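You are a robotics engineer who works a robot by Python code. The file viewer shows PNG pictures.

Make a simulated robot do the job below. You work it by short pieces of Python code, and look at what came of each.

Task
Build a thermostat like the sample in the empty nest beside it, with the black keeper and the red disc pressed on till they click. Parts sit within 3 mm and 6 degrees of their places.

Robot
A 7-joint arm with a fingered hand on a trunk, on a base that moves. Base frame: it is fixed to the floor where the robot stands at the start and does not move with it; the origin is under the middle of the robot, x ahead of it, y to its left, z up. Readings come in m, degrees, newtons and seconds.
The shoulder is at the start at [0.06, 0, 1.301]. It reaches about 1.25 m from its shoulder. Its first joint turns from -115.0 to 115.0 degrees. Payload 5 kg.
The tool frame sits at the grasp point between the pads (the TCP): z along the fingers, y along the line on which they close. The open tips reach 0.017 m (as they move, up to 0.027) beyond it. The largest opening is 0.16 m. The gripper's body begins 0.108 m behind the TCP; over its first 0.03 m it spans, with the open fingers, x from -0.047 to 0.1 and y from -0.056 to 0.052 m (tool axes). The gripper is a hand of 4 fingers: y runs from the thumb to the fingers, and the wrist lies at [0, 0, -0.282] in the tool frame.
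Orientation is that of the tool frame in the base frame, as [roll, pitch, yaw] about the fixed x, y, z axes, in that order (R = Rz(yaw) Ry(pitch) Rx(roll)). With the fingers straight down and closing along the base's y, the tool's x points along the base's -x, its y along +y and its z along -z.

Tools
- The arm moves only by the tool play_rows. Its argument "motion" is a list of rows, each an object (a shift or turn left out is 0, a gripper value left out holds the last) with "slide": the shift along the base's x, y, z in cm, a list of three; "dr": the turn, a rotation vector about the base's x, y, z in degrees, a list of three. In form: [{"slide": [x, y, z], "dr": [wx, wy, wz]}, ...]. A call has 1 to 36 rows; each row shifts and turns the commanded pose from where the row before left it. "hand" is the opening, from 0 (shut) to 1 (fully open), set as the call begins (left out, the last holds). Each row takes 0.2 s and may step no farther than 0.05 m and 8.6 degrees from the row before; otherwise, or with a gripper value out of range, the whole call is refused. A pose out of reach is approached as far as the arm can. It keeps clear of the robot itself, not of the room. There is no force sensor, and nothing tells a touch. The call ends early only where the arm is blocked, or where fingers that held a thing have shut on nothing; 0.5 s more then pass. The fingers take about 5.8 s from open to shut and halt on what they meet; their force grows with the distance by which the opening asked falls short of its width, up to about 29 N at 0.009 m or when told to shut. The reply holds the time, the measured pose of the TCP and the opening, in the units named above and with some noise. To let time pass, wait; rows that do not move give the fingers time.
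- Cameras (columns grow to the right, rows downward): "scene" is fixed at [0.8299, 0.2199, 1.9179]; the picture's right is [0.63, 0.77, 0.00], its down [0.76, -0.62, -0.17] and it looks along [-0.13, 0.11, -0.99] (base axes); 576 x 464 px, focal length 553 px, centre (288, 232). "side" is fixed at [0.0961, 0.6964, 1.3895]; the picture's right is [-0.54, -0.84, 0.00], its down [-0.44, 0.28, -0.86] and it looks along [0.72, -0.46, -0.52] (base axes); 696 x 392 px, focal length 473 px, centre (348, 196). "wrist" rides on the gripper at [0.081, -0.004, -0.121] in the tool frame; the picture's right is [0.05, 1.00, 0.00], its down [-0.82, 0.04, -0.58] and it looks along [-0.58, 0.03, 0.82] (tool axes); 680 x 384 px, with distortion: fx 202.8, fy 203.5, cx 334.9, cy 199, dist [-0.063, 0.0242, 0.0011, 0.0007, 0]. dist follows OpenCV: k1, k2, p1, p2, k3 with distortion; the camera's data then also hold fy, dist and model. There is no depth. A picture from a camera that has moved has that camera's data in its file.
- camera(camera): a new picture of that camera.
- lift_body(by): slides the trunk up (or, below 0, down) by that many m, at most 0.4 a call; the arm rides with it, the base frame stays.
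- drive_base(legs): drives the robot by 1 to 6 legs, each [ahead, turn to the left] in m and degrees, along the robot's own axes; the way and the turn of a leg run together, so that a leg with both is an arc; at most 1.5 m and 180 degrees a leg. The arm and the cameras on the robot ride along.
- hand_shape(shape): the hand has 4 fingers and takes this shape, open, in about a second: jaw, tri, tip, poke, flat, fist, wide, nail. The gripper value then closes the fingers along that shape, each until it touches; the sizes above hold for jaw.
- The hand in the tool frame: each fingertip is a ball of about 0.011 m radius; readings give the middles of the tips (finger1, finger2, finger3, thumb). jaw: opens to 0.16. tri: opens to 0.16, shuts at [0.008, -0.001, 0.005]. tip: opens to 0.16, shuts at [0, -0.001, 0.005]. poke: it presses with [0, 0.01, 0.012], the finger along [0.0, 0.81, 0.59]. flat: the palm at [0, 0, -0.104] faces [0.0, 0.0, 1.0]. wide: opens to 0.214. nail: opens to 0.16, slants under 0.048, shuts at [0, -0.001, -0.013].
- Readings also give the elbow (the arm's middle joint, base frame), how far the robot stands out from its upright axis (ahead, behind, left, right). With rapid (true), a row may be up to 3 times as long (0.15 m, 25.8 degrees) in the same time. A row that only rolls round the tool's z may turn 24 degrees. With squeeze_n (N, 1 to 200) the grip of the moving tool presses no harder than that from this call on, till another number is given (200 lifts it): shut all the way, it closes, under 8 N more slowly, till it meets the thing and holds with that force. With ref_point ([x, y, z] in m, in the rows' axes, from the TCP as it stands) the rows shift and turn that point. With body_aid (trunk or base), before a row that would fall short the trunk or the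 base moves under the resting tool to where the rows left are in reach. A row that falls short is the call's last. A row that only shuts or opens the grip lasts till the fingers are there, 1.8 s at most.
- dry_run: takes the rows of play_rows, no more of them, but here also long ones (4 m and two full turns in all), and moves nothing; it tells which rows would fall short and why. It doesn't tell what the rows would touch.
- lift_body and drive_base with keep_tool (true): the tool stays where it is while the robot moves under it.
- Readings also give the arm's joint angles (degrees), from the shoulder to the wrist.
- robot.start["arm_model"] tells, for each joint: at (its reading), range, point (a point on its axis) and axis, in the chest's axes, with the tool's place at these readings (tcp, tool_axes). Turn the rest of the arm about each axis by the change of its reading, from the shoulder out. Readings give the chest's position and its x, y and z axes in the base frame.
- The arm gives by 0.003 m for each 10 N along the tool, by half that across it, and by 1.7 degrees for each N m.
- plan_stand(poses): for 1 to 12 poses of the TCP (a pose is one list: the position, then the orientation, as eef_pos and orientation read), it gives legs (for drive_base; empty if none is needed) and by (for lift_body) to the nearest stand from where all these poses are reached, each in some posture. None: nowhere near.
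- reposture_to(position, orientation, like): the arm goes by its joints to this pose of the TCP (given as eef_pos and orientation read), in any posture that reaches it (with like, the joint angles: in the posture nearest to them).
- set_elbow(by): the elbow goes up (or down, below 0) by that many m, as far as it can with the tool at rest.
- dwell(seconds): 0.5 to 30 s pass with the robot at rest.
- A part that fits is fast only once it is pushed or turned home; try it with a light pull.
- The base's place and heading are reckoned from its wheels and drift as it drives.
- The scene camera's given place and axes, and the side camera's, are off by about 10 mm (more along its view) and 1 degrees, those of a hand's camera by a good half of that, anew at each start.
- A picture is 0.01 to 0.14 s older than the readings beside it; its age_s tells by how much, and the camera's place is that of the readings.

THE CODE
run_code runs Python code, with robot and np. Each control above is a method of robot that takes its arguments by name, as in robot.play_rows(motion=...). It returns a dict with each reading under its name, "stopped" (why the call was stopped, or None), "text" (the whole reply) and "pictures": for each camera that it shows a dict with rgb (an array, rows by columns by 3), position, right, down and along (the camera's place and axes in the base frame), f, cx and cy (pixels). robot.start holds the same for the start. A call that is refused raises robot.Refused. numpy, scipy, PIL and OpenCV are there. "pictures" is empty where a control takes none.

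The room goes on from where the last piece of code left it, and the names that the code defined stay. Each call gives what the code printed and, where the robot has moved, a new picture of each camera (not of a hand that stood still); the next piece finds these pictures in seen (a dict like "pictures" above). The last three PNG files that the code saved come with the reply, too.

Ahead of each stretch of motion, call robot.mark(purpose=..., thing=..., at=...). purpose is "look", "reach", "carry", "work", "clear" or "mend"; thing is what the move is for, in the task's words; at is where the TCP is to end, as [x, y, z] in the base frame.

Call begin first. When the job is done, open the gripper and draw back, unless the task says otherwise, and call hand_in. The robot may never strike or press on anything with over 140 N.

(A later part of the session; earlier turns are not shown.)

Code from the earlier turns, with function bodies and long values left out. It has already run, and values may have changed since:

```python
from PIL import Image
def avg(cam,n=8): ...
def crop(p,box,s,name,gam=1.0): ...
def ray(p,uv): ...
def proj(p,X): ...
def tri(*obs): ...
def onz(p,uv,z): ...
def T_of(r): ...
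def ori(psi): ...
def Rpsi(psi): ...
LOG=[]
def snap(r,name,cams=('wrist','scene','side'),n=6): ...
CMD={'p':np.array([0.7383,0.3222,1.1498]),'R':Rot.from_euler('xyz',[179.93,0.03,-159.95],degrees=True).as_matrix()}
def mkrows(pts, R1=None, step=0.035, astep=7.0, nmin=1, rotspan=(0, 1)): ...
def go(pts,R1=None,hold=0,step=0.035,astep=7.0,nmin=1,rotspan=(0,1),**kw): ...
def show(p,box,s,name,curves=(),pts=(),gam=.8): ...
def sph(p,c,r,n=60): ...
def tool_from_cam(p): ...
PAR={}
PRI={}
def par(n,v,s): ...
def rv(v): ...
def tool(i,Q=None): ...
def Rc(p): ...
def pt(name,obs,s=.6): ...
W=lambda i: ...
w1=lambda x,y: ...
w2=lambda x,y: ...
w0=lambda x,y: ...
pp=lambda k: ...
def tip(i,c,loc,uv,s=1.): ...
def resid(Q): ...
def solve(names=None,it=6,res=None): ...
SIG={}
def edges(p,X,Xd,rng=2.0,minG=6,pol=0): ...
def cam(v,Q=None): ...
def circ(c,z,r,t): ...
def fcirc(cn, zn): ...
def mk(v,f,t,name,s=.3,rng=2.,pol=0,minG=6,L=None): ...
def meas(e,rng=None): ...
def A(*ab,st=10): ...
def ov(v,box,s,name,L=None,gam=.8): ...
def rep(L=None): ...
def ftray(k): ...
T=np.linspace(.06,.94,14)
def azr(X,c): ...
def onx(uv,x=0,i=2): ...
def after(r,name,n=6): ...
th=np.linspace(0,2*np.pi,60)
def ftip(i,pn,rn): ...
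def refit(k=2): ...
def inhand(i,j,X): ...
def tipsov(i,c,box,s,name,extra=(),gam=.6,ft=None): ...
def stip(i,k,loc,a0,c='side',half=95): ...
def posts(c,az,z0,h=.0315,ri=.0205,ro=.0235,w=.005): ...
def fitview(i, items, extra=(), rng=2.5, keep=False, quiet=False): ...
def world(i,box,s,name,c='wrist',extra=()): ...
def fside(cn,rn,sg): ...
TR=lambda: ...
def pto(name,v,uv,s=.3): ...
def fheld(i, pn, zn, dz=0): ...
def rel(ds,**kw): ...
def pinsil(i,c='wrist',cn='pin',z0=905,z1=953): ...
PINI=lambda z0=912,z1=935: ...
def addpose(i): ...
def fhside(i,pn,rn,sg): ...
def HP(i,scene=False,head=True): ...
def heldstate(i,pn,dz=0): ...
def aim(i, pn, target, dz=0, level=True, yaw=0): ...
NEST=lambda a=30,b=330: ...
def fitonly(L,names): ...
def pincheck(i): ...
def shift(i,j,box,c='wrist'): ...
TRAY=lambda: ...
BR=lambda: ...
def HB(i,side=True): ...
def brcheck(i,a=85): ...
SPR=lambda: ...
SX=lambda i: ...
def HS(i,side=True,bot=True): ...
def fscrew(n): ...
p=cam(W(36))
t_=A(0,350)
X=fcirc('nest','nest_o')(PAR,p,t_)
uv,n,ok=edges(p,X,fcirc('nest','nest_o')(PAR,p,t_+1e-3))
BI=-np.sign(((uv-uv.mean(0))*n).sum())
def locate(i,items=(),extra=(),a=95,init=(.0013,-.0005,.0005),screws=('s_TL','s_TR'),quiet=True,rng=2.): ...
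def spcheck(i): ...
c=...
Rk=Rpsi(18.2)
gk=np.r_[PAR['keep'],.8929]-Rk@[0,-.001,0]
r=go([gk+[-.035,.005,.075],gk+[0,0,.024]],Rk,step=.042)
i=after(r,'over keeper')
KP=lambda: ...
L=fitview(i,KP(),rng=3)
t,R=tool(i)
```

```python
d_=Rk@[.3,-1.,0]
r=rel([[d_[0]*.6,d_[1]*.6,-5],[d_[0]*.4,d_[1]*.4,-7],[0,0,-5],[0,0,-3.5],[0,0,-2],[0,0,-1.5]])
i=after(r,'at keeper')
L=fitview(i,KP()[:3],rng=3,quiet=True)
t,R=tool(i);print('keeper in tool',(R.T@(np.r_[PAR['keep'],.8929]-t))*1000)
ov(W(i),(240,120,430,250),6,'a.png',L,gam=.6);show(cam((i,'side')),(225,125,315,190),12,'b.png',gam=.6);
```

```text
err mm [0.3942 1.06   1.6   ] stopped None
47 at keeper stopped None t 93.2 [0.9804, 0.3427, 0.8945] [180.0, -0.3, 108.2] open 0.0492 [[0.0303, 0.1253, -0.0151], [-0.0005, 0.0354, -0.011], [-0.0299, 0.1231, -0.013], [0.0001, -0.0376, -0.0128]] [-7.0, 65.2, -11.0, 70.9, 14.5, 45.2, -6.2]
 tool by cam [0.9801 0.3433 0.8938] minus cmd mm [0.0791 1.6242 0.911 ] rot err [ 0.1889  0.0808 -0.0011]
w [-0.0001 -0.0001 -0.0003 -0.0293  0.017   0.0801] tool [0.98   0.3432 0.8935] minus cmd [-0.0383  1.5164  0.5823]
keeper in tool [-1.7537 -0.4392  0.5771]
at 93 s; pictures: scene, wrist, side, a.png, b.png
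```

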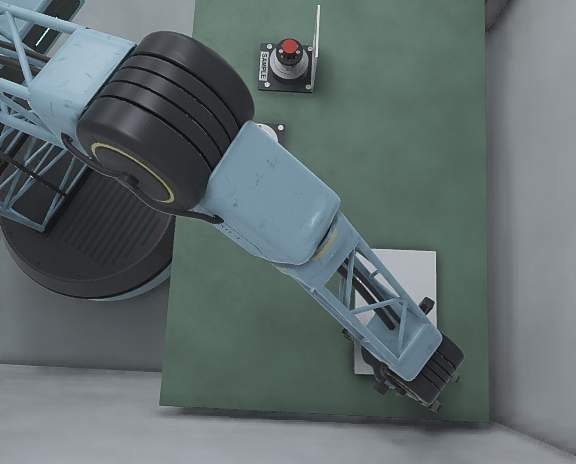

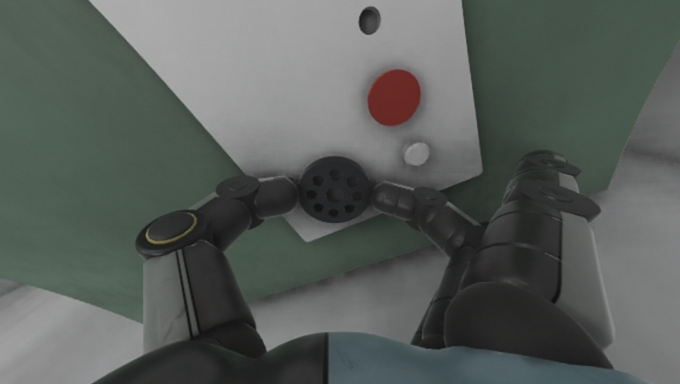

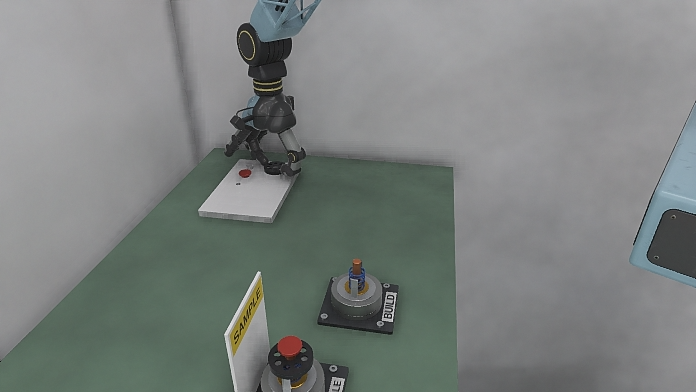

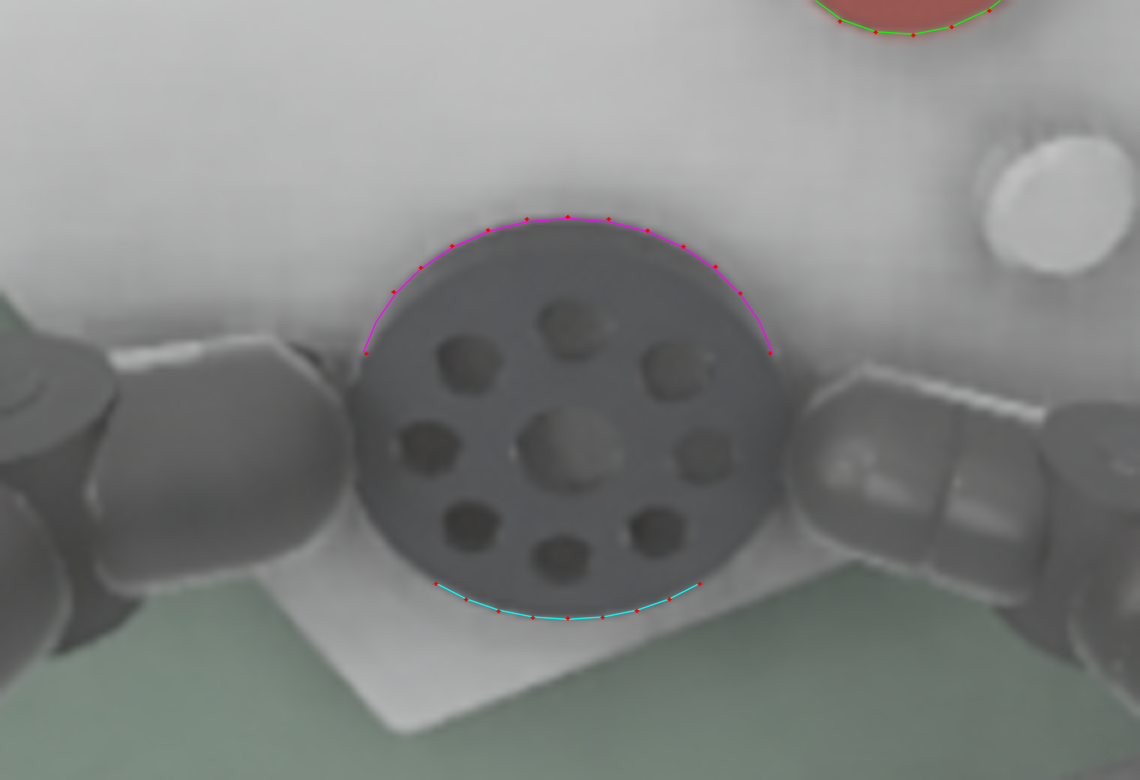

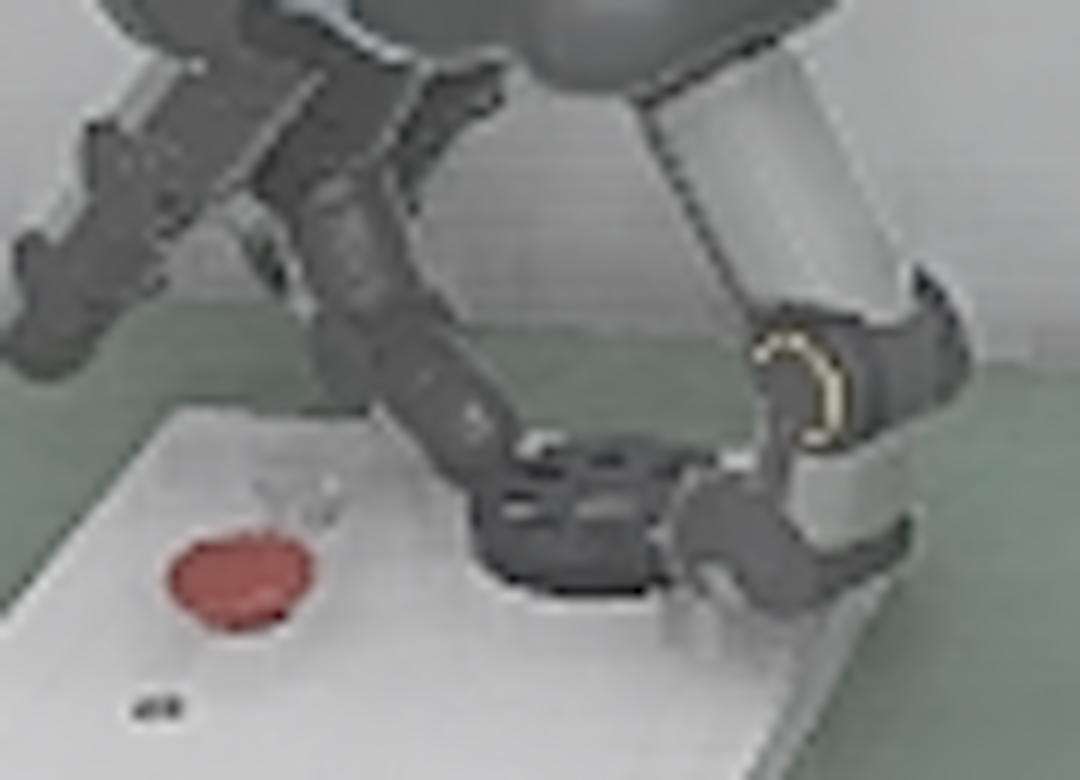

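```python
d_=Rk@[-1.1,0,0]
r=rel([[d_[0],d_[1],-.8]])
i=after(r,'keeper trim')
L=fitview(i,KP()[:3],rng=3,quiet=True)
t,R=tool(i);e=(R.T@(np.r_[PAR['keep'],.8929]-t))*1000;print('keeper in tool',e)
print('finger',shift(46,i,(385,188,440,215)),'thumb',shift(46,i,(225,182,290,212)))
iK=i
a=show(cam(W(i)),(250,140,420,235),7,'a.png',gam=.6)
if abs(e[0])<1.2:
    r=robot.play_rows(motion=[{'slide':[0,0,0]}],hand=0,squeeze_n=7)
    i=after(r,'keeper gripped')
b=show(cam(W(i)),(250,140,420,235),7,'a.png',gam=.6);Image.fromarray(np.vstack([a,b])).save('a.png');show(cam((i,'side')),(225,125,315,190),12,'b.png',gam=.6);
```

```text
err mm [0.9507 0.405  1.2   ] stopped None
48 keeper trim stopped None t 93.7 [0.9813, 0.341, 0.8933] [180.0, -0.3, 108.2] open 0.0487 [[0.0303, 0.1253, -0.0151], [-0.0005, 0.0354, -0.011], [-0.0299, 0.1231, -0.013], [0.0001, -0.0376, -0.0128]] [-6.8, 65.3, -10.9, 70.9, 14.5, 45.1, -6.3]
 tool by cam [0.9802 0.3411 0.8929] minus cmd mm [-0.1478  0.5525  0.7965] rot err [ 0.1653 -0.0283  0.0649]
w [ 0.0002  0.0005 -0.0004 -0.0154  0.0169  0.0563] tool [0.9804 0.3416 0.8925] minus cmd [0.0572 1.0211 0.3656]
keeper in tool [-0.1503 -0.3731 -0.4351]
finger (array([-0.0595,  0.0956]), 0.97) thumb (array([-0.0342,  0.0172]), 0.99)
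49 keeper gripped stopped None t 94.9 [0.9813, 0.3407, 0.8929] [-179.9, -0.3, 108.2] open 0.0472 [[0.0302, 0.1151, -0.0058], [0.0, 0.0333, -0.0117], [-0.0298, 0.1149, -0.0066], [0.0003, -0.0358, -0.0145]] [-6.8, 65.4, -10.9, 70.9, 14.5, 45.1, -6.3]
 tool by cam [0.9802 0.3409 0.8925] minus cmd mm [-0.1708  0.2828  0.4107] rot err [0.1336 0.0267 0.0594]
at 95 s; pictures: scene, wrist, side, a.png, b.png
```

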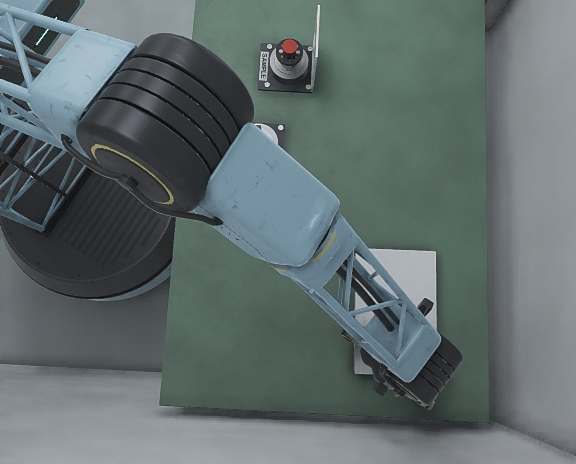

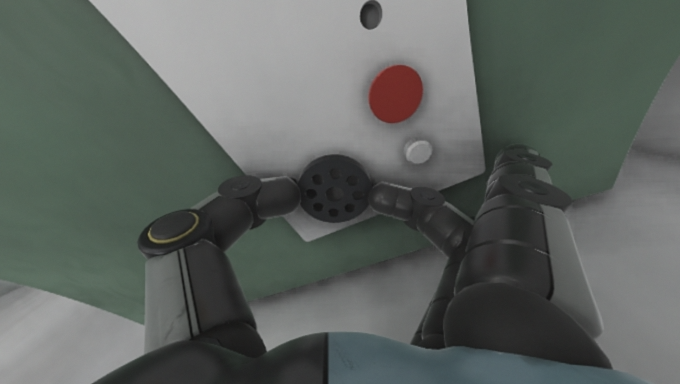

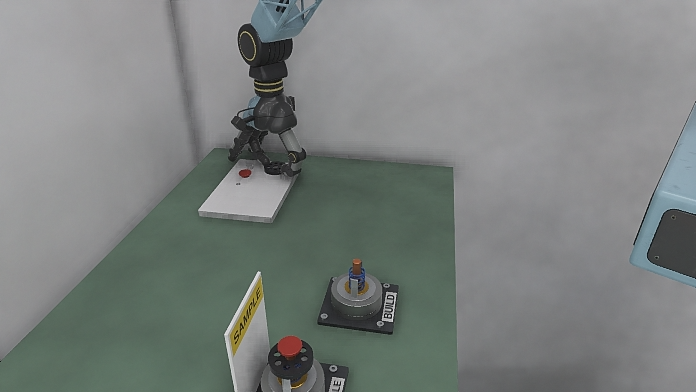

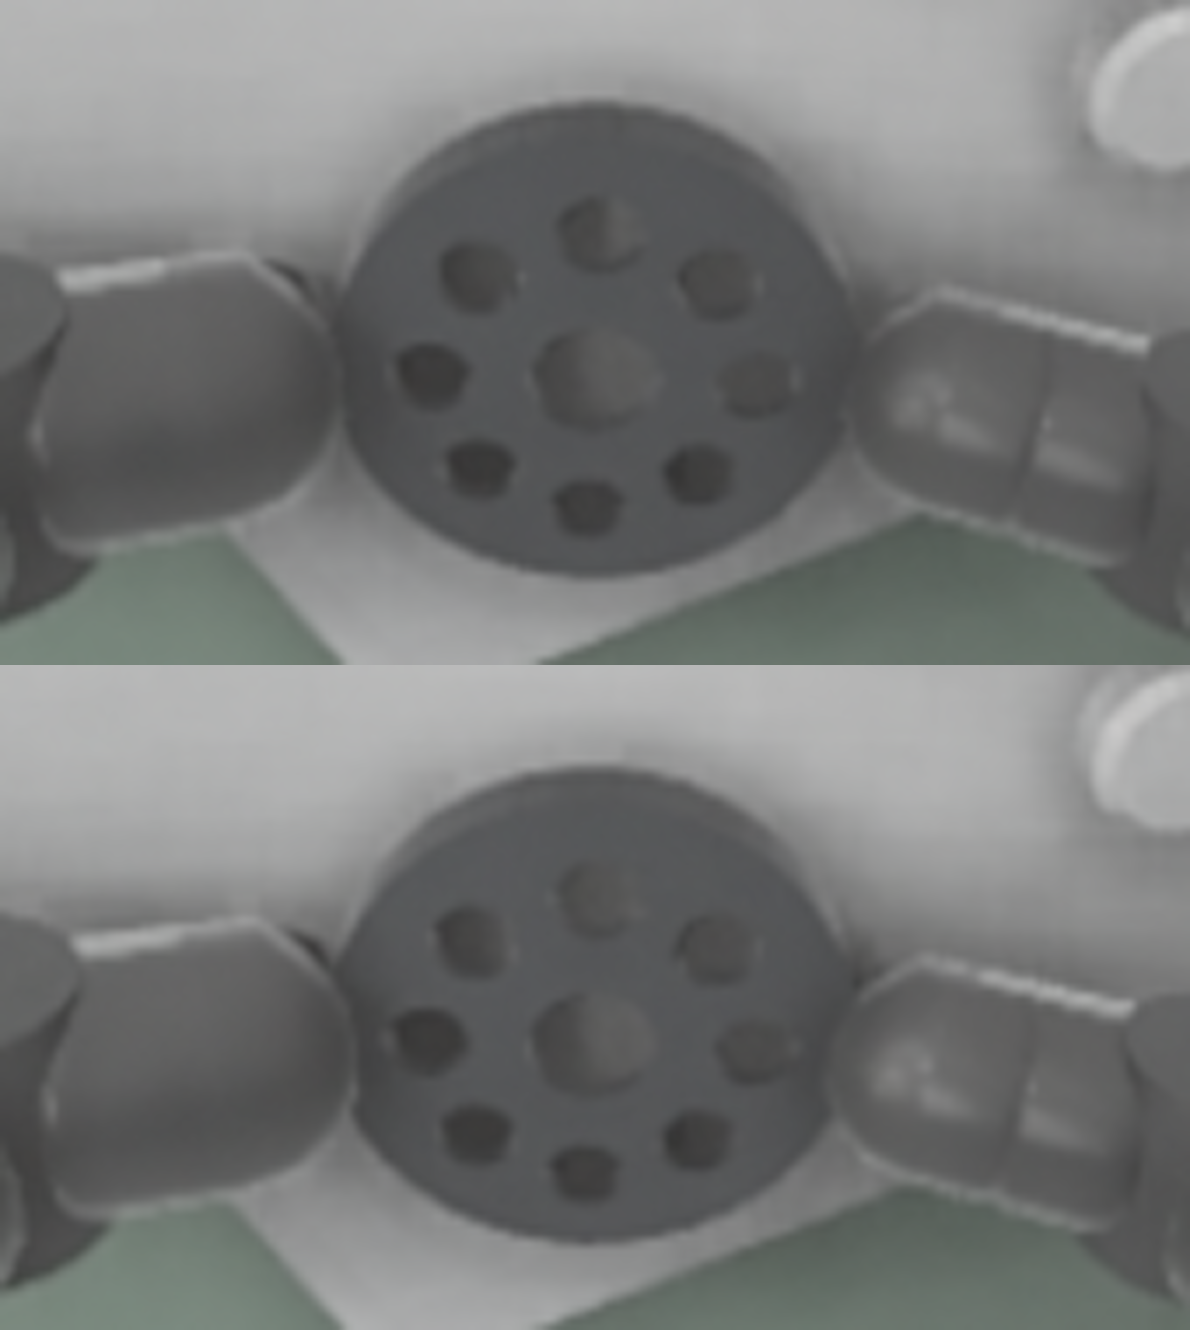

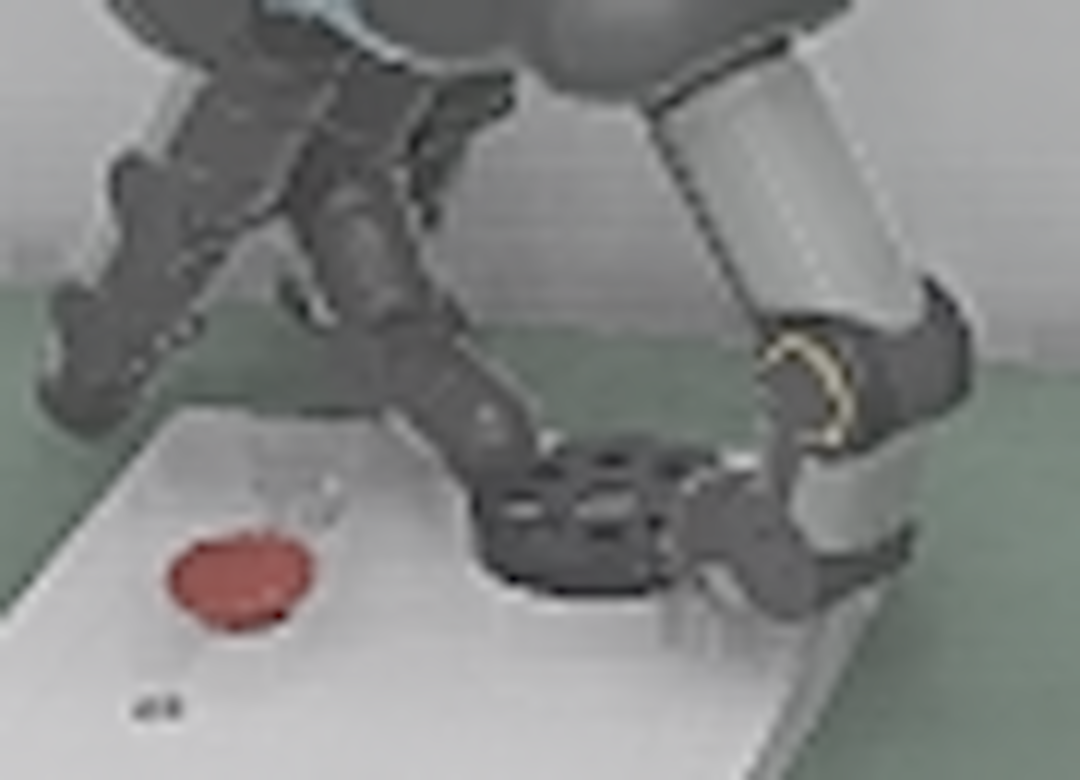

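```python
robot.mark(purpose='carry',thing='black keeper',at=[0.5325,0.411,0.946])
r=rel([[0,0,1.2],[0,0,1.5],[0,0,2],[0,0,2]])
i=after(r,'keeper lifted a little')
print('in-hand',shift(49,i,(308,168,362,218)))
a=show(cam(W(49)),(250,140,420,235),7,'a.png',gam=.6);b=show(cam(W(i)),(250,140,420,235),7,'a.png',gam=.6);Image.fromarray(np.vstack([a,b])).save('a.png');show(cam((i,'side')),(225,125,315,190),12,'b.png',gam=.6);
```

```text
err mm [0.5507 0.705  0.5   ] stopped None
50 keeper lifted a little stopped None t 96.2 [0.9809, 0.3413, 0.8993] [179.9, -0.4, 108.2] open 0.0466 [[0.0296, 0.1041, -0.0007], [0.0002, 0.0322, -0.0124], [-0.0297, 0.1004, 0.0025], [0.0, -0.0354, -0.0145]] [-6.9, 64.8, -11.0, 71.1, 14.4, 45.3, -6.2]
 tool by cam [0.9804 0.3419 0.8984] minus cmd mm [ 0.0667  1.2954 -0.4272] rot err [ 0.2832 -0.0899  0.0533]
in-hand (array([ 0.0032, -1.8987]), 0.842)
at 96 s; pictures: scene, wrist, side, a.png, b.png
```

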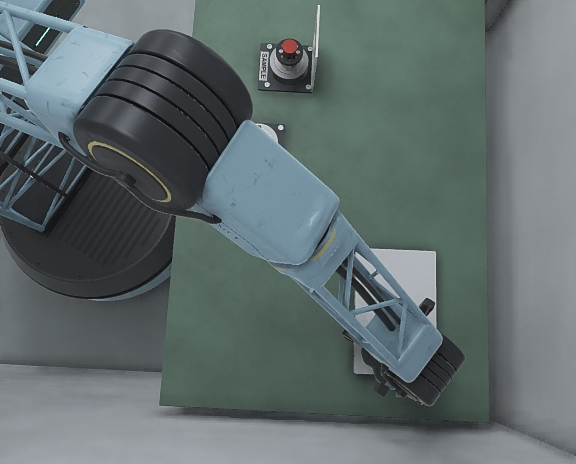

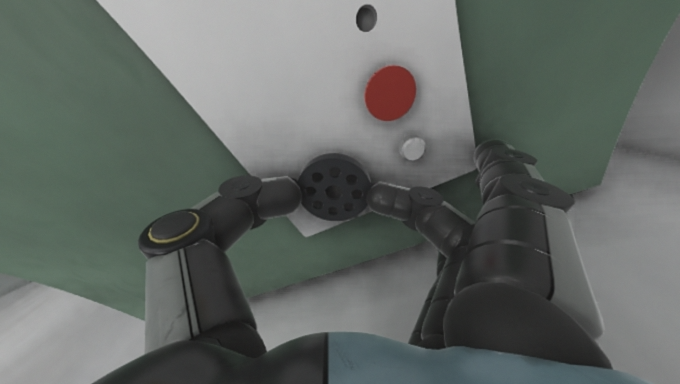

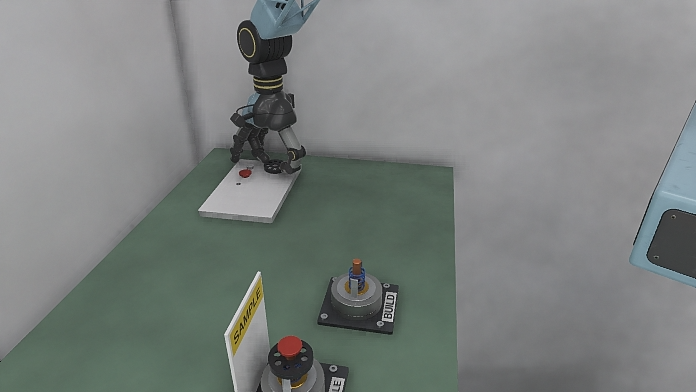

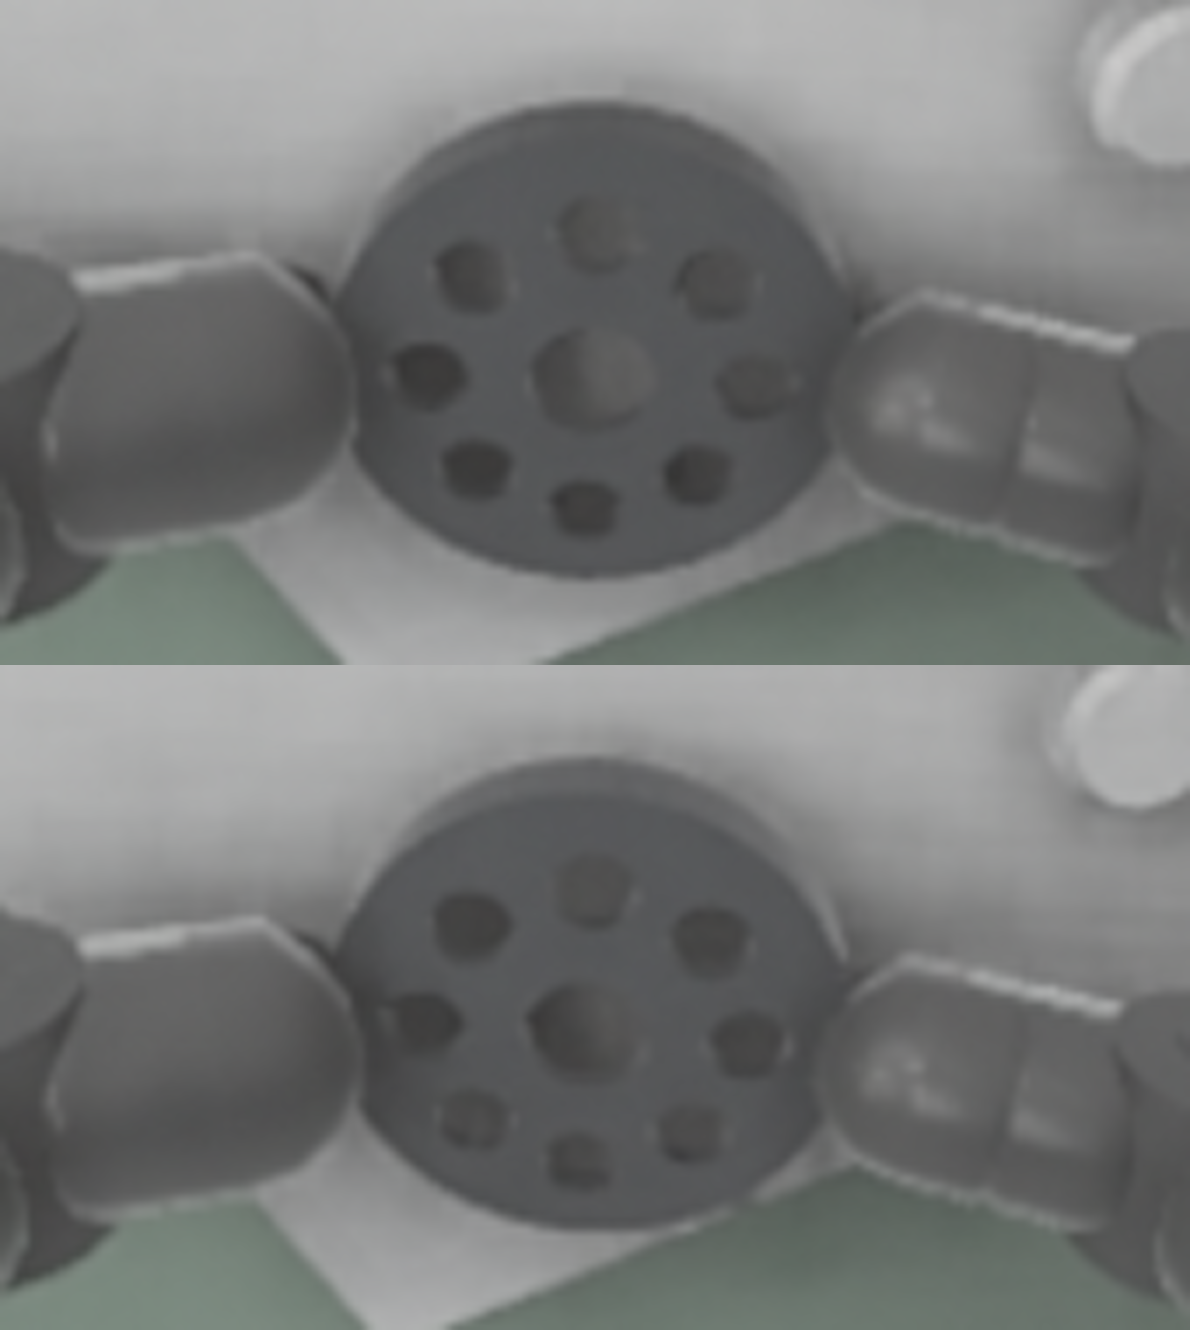

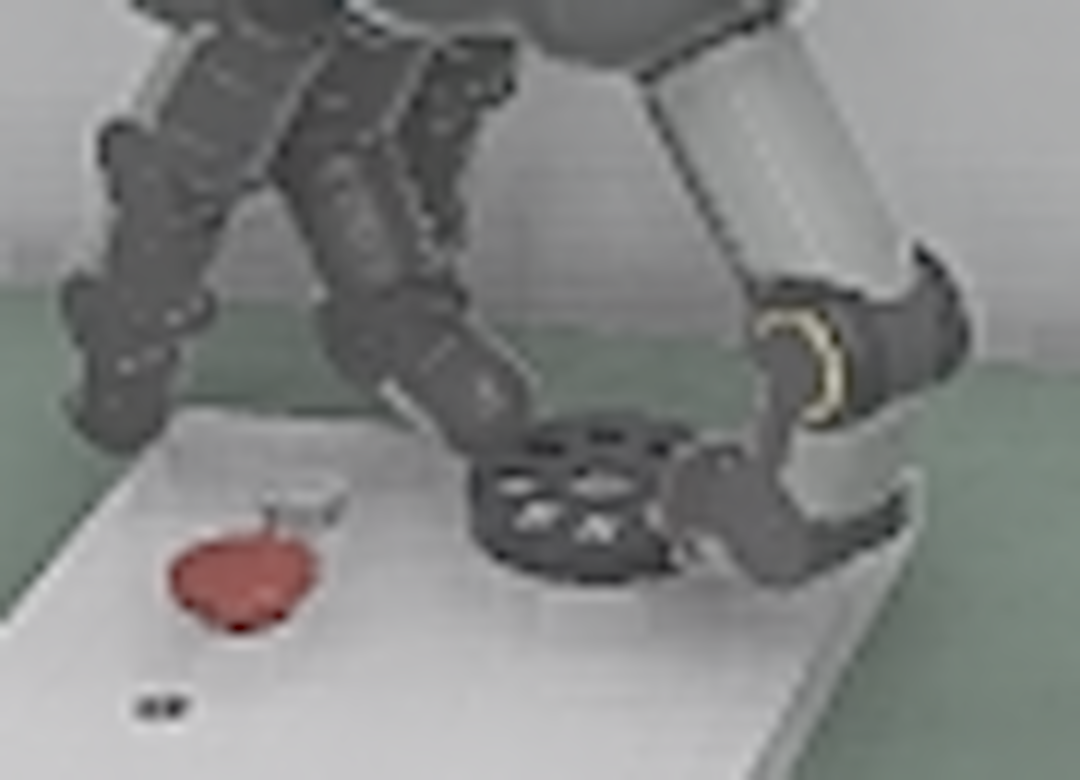

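```python
KH=PAR['keep_t'][0]-PAR['keep_b'][0];print(KH,PAR['keep_t'],PAR['keep_b'])
par('hk',[0,-.001,.002,0,0],[.003,.003,.003,8,8]);par('hk_yaw',[0],10);par('k_hole',[.0161,.0036,.0063],[.0003,.0005,.0005]);par('k_w',[.0261],.0001)
def fkhole(i,k):
    def f(Q,p,t):
        tt,R=tool(i,Q);h=Q['hk'];Rr=R@rv([h[3],h[4],0]);c=tt+R@h[:3]-Rr[:,2]*KH
        a=np.radians(45*k+Q['hk_yaw'][0]);r0,r=(Q['k_hole'][0],Q['k_hole'][1]) if k>=0 else (0,Q['k_hole'][2]);b=-np.radians(t)
        return c+np.stack([r0*np.cos(a)+r*np.cos(b),r0*np.sin(a)+r*np.sin(b),0*b],1)@Rr.T
    return f
def HK(i,side=False):
    o=[(fheld(i,'hk','k_w'),A(115,245),'hk_b'),(fheld(i,'hk','k_w',-KH),A(-60,60),'hk_t')]
    if side: o+=[(fheld(i,'hk','keep_b'),A(*side[0]),'hk_b',(i,'side')),(fheld(i,'hk','keep_t',-KH),A(*side[1]),'hk_t',(i,'side'))]
    return o
r=robot.dwell(seconds=1.0);i=after(r,'keeper dwell');print('creep',shift(50,i,(308,168,362,218)))
for j,z0 in ((49,-.0004),(i,.002)):
    fitview(j,[(fcirc('red','red_t'),A(-180,170,st=15),'red'),(ftray(1),.62+T*.35,'tray1'),(ftray(2),T*.25,'tray2')],rng=3,quiet=True)
    PAR['hk'][:]=[0,-.001,z0,0,0];L=[]
    for it in HK(j,((110,200),(-20,50))): mk(it[3] if len(it)>3 else W(j),it[0],it[1],it[2],L=L,s=.3 if len(it)<4 else .6)
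    for k in range(8): mk(W(j),fkhole(j,k),A(0,315,st=45),'hole',L=L,s=.6,minG=2,rng=1.5)
    import io,contextlib
    with contextlib.redirect_stdout(io.StringIO()): fitonly(L,['hk','hk_yaw','k_hole'])
    print(j,PAR['hk'],SIG['hk'],PAR['hk_yaw'],PAR['k_hole']);heldstate(j,'hk')
ov(W(i),(250,140,420,235),7,'a.png',L,gam=.6);ov((i,'side'),(225,125,315,190),12,'b.png',L,gam=.6);
```

```text
0.008247188848137799 [0.9011 0.0259] [0.8928 0.0257]
51 keeper dwell stopped None t 97.2 [0.9816, 0.3411, 0.9001] [179.6, -0.4, 108.2] open 0.0466 [[0.0299, 0.1003, 0.0021], [0.0002, 0.0322, -0.0124], [-0.0301, 0.0951, 0.0054], [0.0, -0.0354, -0.0145]] [-6.8, 64.7, -10.9, 71.3, 14.5, 45.0, -6.3]
 tool by cam [0.9814 0.3424 0.8983] minus cmd mm [ 1.0834  1.7567 -0.4751] rot err [ 0.3623 -0.1997  0.0421]
creep (array([0.0135, 0.0712]), 0.969)
w [ 0.0003  0.0005 -0.0002  0.0438 -0.0736  0.0333] tool [0.9805 0.3414 0.8923] minus cmd [ 0.1076  0.8159 -6.5301]
49 [-0.0006 -0.0005  0.0002 -0.0546 -0.5162] [0.0002 0.0001 0.0003 0.4305 0.3951] [-0.262] [0.0161 0.0038 0.0063]
held [0.9801 0.3407 0.8921] minus bh mm [447.8783 -69.9844] axis down [ 0.0045 -0.0052 -1.    ] tilt 0.39416090106997287 tool-cmd [ 0.1076  0.8159 -6.5301]
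w [ 0.0011  0.0001  0.0024  0.0108 -0.0347  0.0119] tool [0.9826 0.3424 0.9007] minus cmd [2.2131 1.822  1.9458]
51 [-0.0012 -0.0005  0.0029 -3.9038 -1.7283] [0.0002 0.0001 0.0003 0.4741 0.4154] [-0.2895] [0.0162 0.0038 0.0063]
held [0.9824 0.3412 0.8979] minus bh mm [450.2008 -69.4911] axis down [ 0.0782 -0.0008 -0.9969] tilt 4.483035086873293 tool-cmd [2.2131 1.822  1.9458]
at 97 s; pictures: scene, wrist, side, a.png, b.png
```

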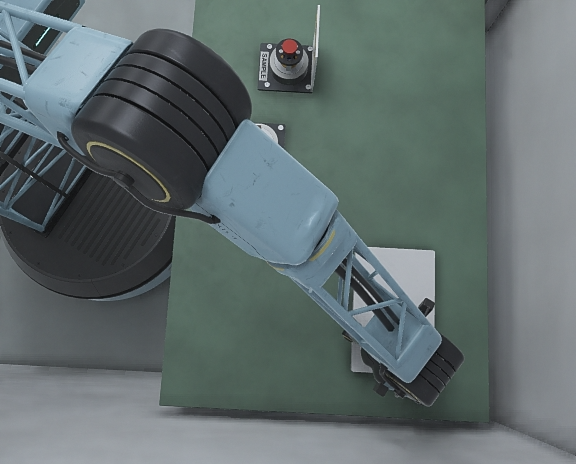

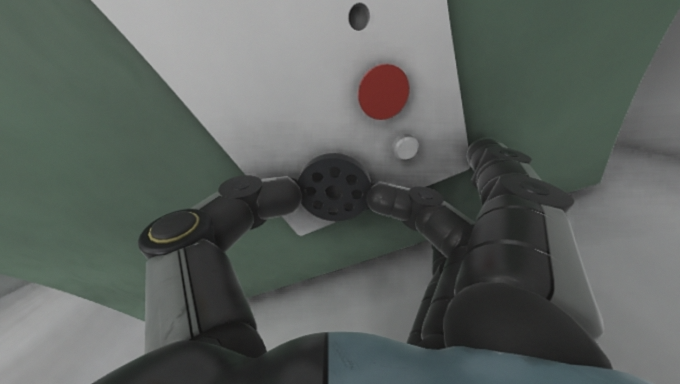

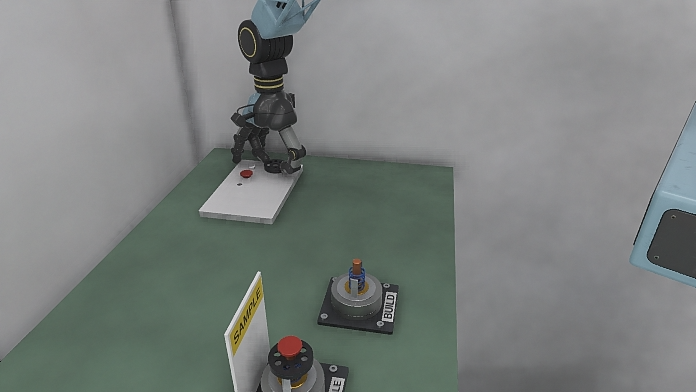

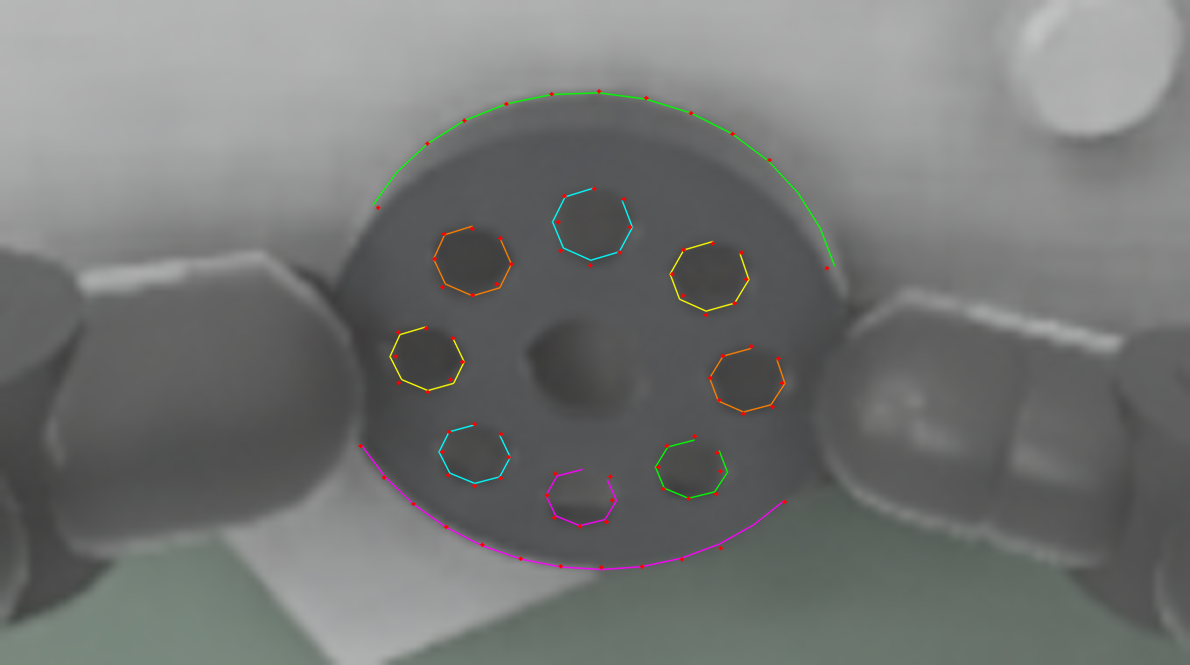

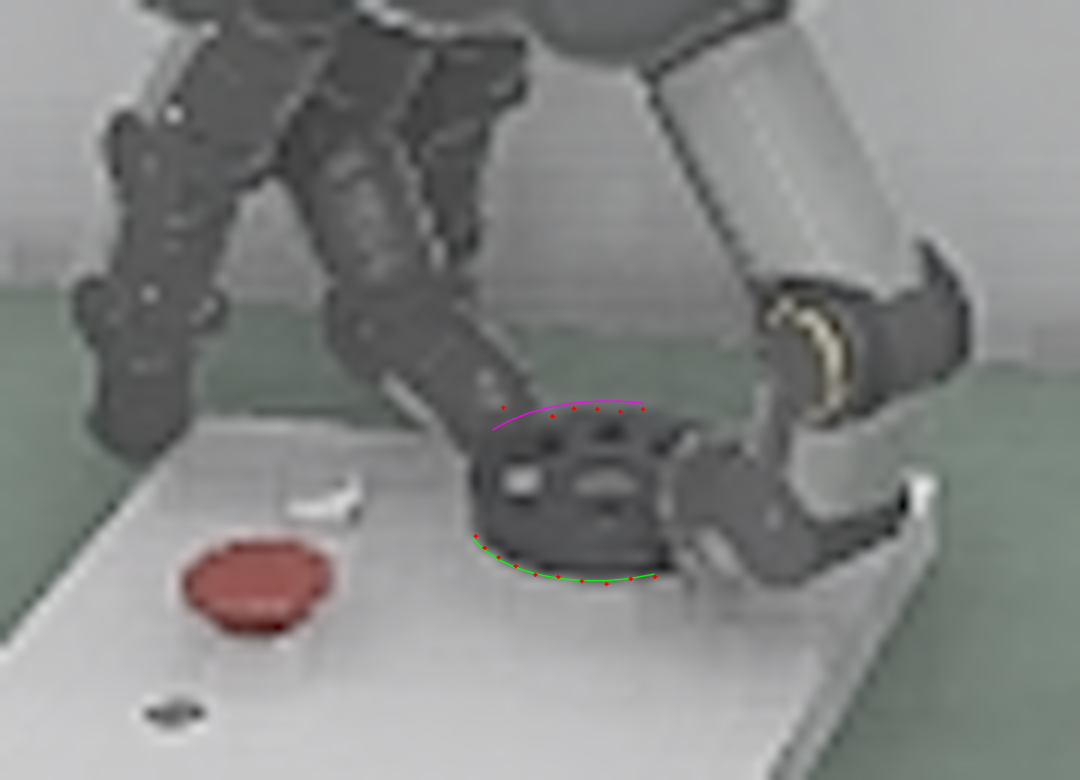

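```python
r=rel([[0,0,3],[0,0,6],[0,0,8],[0,0,8],[0,0,6],[0,0,3]])
i=after(r,'keeper lifted');s=shift(51,i,(308,168,362,218));print('creep',s)
def fitk(i,side=False):
    L=[]
    for it in HK(i,side): mk(it[3] if len(it)>3 else W(i),it[0],it[1],it[2],L=L,s=.3 if len(it)<4 else .4)
    for k in range(8): mk(W(i),fkhole(i,k),A(0,315,st=45),'hole',L=L,s=.7,minG=2,rng=1.5)
    with contextlib.redirect_stdout(io.StringIO()): fitonly(L,['hk','hk_yaw'])
    print(PAR['hk'],SIG['hk'],PAR['hk_yaw']);return L
L=fitk(i)
ov(W(i),(250,140,420,235),7,'a.png',L,gam=.6);
```

```text
err mm [ 0.7507 -0.695   2.    ] stopped None
52 keeper lifted stopped None t 98.8 [0.9811, 0.3399, 0.9348] [-180.0, -0.4, 108.3] open 0.0466 [[0.0303, 0.0943, 0.0046], [0.0002, 0.0322, -0.0124], [-0.0301, 0.0951, 0.0054], [0.0, -0.0354, -0.0145]] [-7.0, 61.9, -11.2, 72.1, 13.9, 47.3, -6.1]
 tool by cam [0.981  0.3403 0.9344] minus cmd mm [ 0.6179 -0.2781  1.5836] rot err [0.1577 0.0173 0.0358]
Traceback (most recent call last):
  File "code60", line 3, in <module>
    i=after(r,'keeper lifted');s=shift(51,i,(308,168,362,218));print('creep',s)
                                 ~~~~~^^^^^^^^^^^^^^^^^^^^^^^^
  File "code35", line 7, in shift
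    cc,Wm=cv2.findTransformECC(a[box[1]:box[3],box[0]:box[2]].copy(),b,Wm,cv2.MOTION_TRANSLATION,(3,100,1e-6),None,1)
          ~~~~~~~~~~~~~~~~~~~~^^^^^^^^^^^^^^^^^^^^^^^^^^^^^^^^^^^^^^^^^^^^^^^^^^^^^^^^^^^^^^^^^^^^^^^^^^^^^^^^^^^^^^^
cv2.error: OpenCV(4.12.0) /io/opencv/modules/video/src/ecc.cpp:589: error: (-7:Iterations do not converge) The algorithm stopped before its convergence. The correlation is going to be minimized. Images may be uncorrelated or non-overlapped in function 'findTransformECC'
at 99 s; pictures: scene, wrist, side
```

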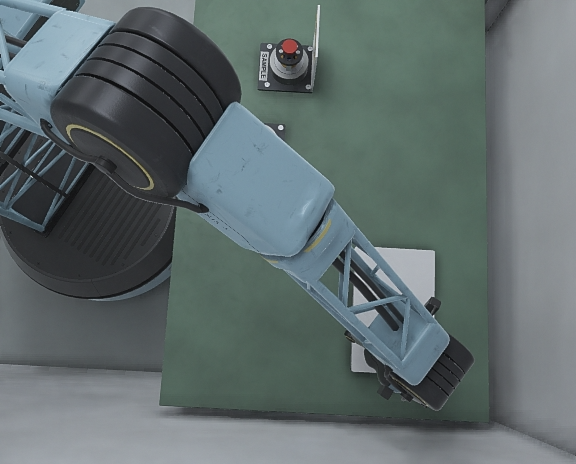

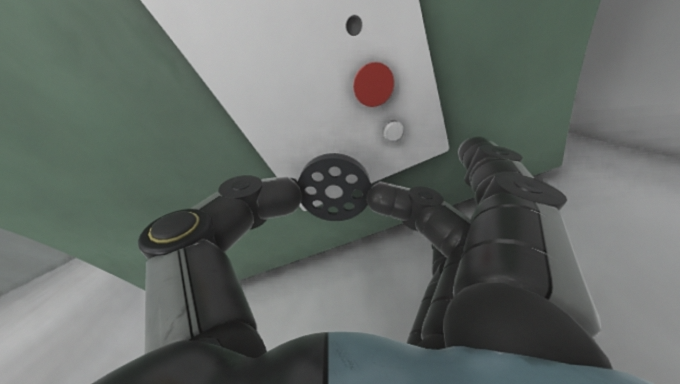

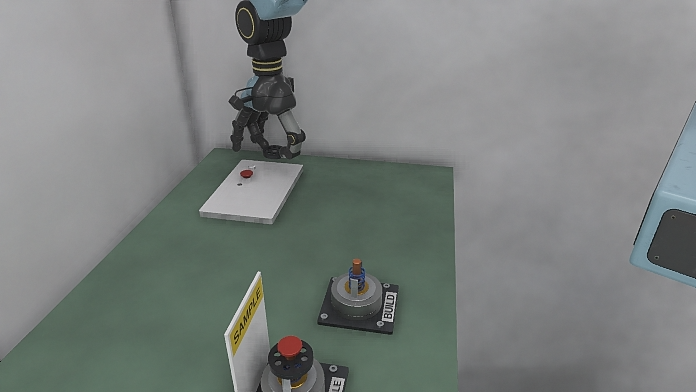

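```python
i=52
def fitk(i,side=False):
    L=[]
    for it in HK(i,side): mk(it[3] if len(it)>3 else W(i),it[0],it[1],it[2],L=L,s=.3 if len(it)<4 else .4)
    with contextlib.redirect_stdout(io.StringIO()): fitonly(L,['hk'])
    print(PAR['hk'],SIG['hk']);return L
h51=PAR['hk'].copy()
L=[]
for it in HK(i): mk(W(i),*it,L=L)
rep(L)
a=ov(W(i),(270,140,400,235),6,'a.png',L,gam=.6)
ok=all(abs(np.median(((proj(cam(W(i)),e['f'](PAR,cam(W(i)),e['t']))-e['uv'])*e['n']).sum(1)))<.35 for e in L)
if ok:
    Rn=Rpsi(48.4)@rv([h51[3],h51[4]*.7,0]).T
    tgt=np.r_[PAR['bp'],.980]-Rn@h51[:3]-[.0013,-.0003,0]
    r=go([CMD['p']+[-.04,.005,.055],tgt+[.06,-.005,.012],tgt],Rn,step=.028,rotspan=(.1,1))
    i=after(r,'keeper over pin')
    b=show(cam(W(i)),(260,90,410,235),7,'b.png',[proj(cam(W(i)),it[0](PAR,cam(W(i)),it[1])) for it in HK(i)],gam=.6)
    show(cam((i,'side')),(300,205,420,325),9,'c.png',gam=.6)
```

```text
(52, 'wrist') hk_b 14 / 14 med -0.00 rms 0.23
(52, 'wrist') hk_t 13 / 13 med -0.04 rms 0.13
rows 23 err mm [-0.2538  0.0601  0.9445] stopped None
53 keeper over pin stopped None t 103.9 [0.5303, 0.4121, 0.9838] [-176.0, -1.6, 138.6] open 0.0466 [[0.0303, 0.0943, 0.0046], [0.0002, 0.0322, -0.0124], [-0.0301, 0.0951, 0.0054], [0.0, -0.0354, -0.0145]] [-29.5, 34.3, -2.0, 127.3, 6.7, 22.5, -6.9]
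 tool by cam [0.5295 0.4127 0.9828] minus cmd mm [-1.0243  0.635  -0.0624] rot err [0.0975 0.1758 0.2134]
at 104 s; pictures: scene, wrist, side, a.png, b.png, c.png
```

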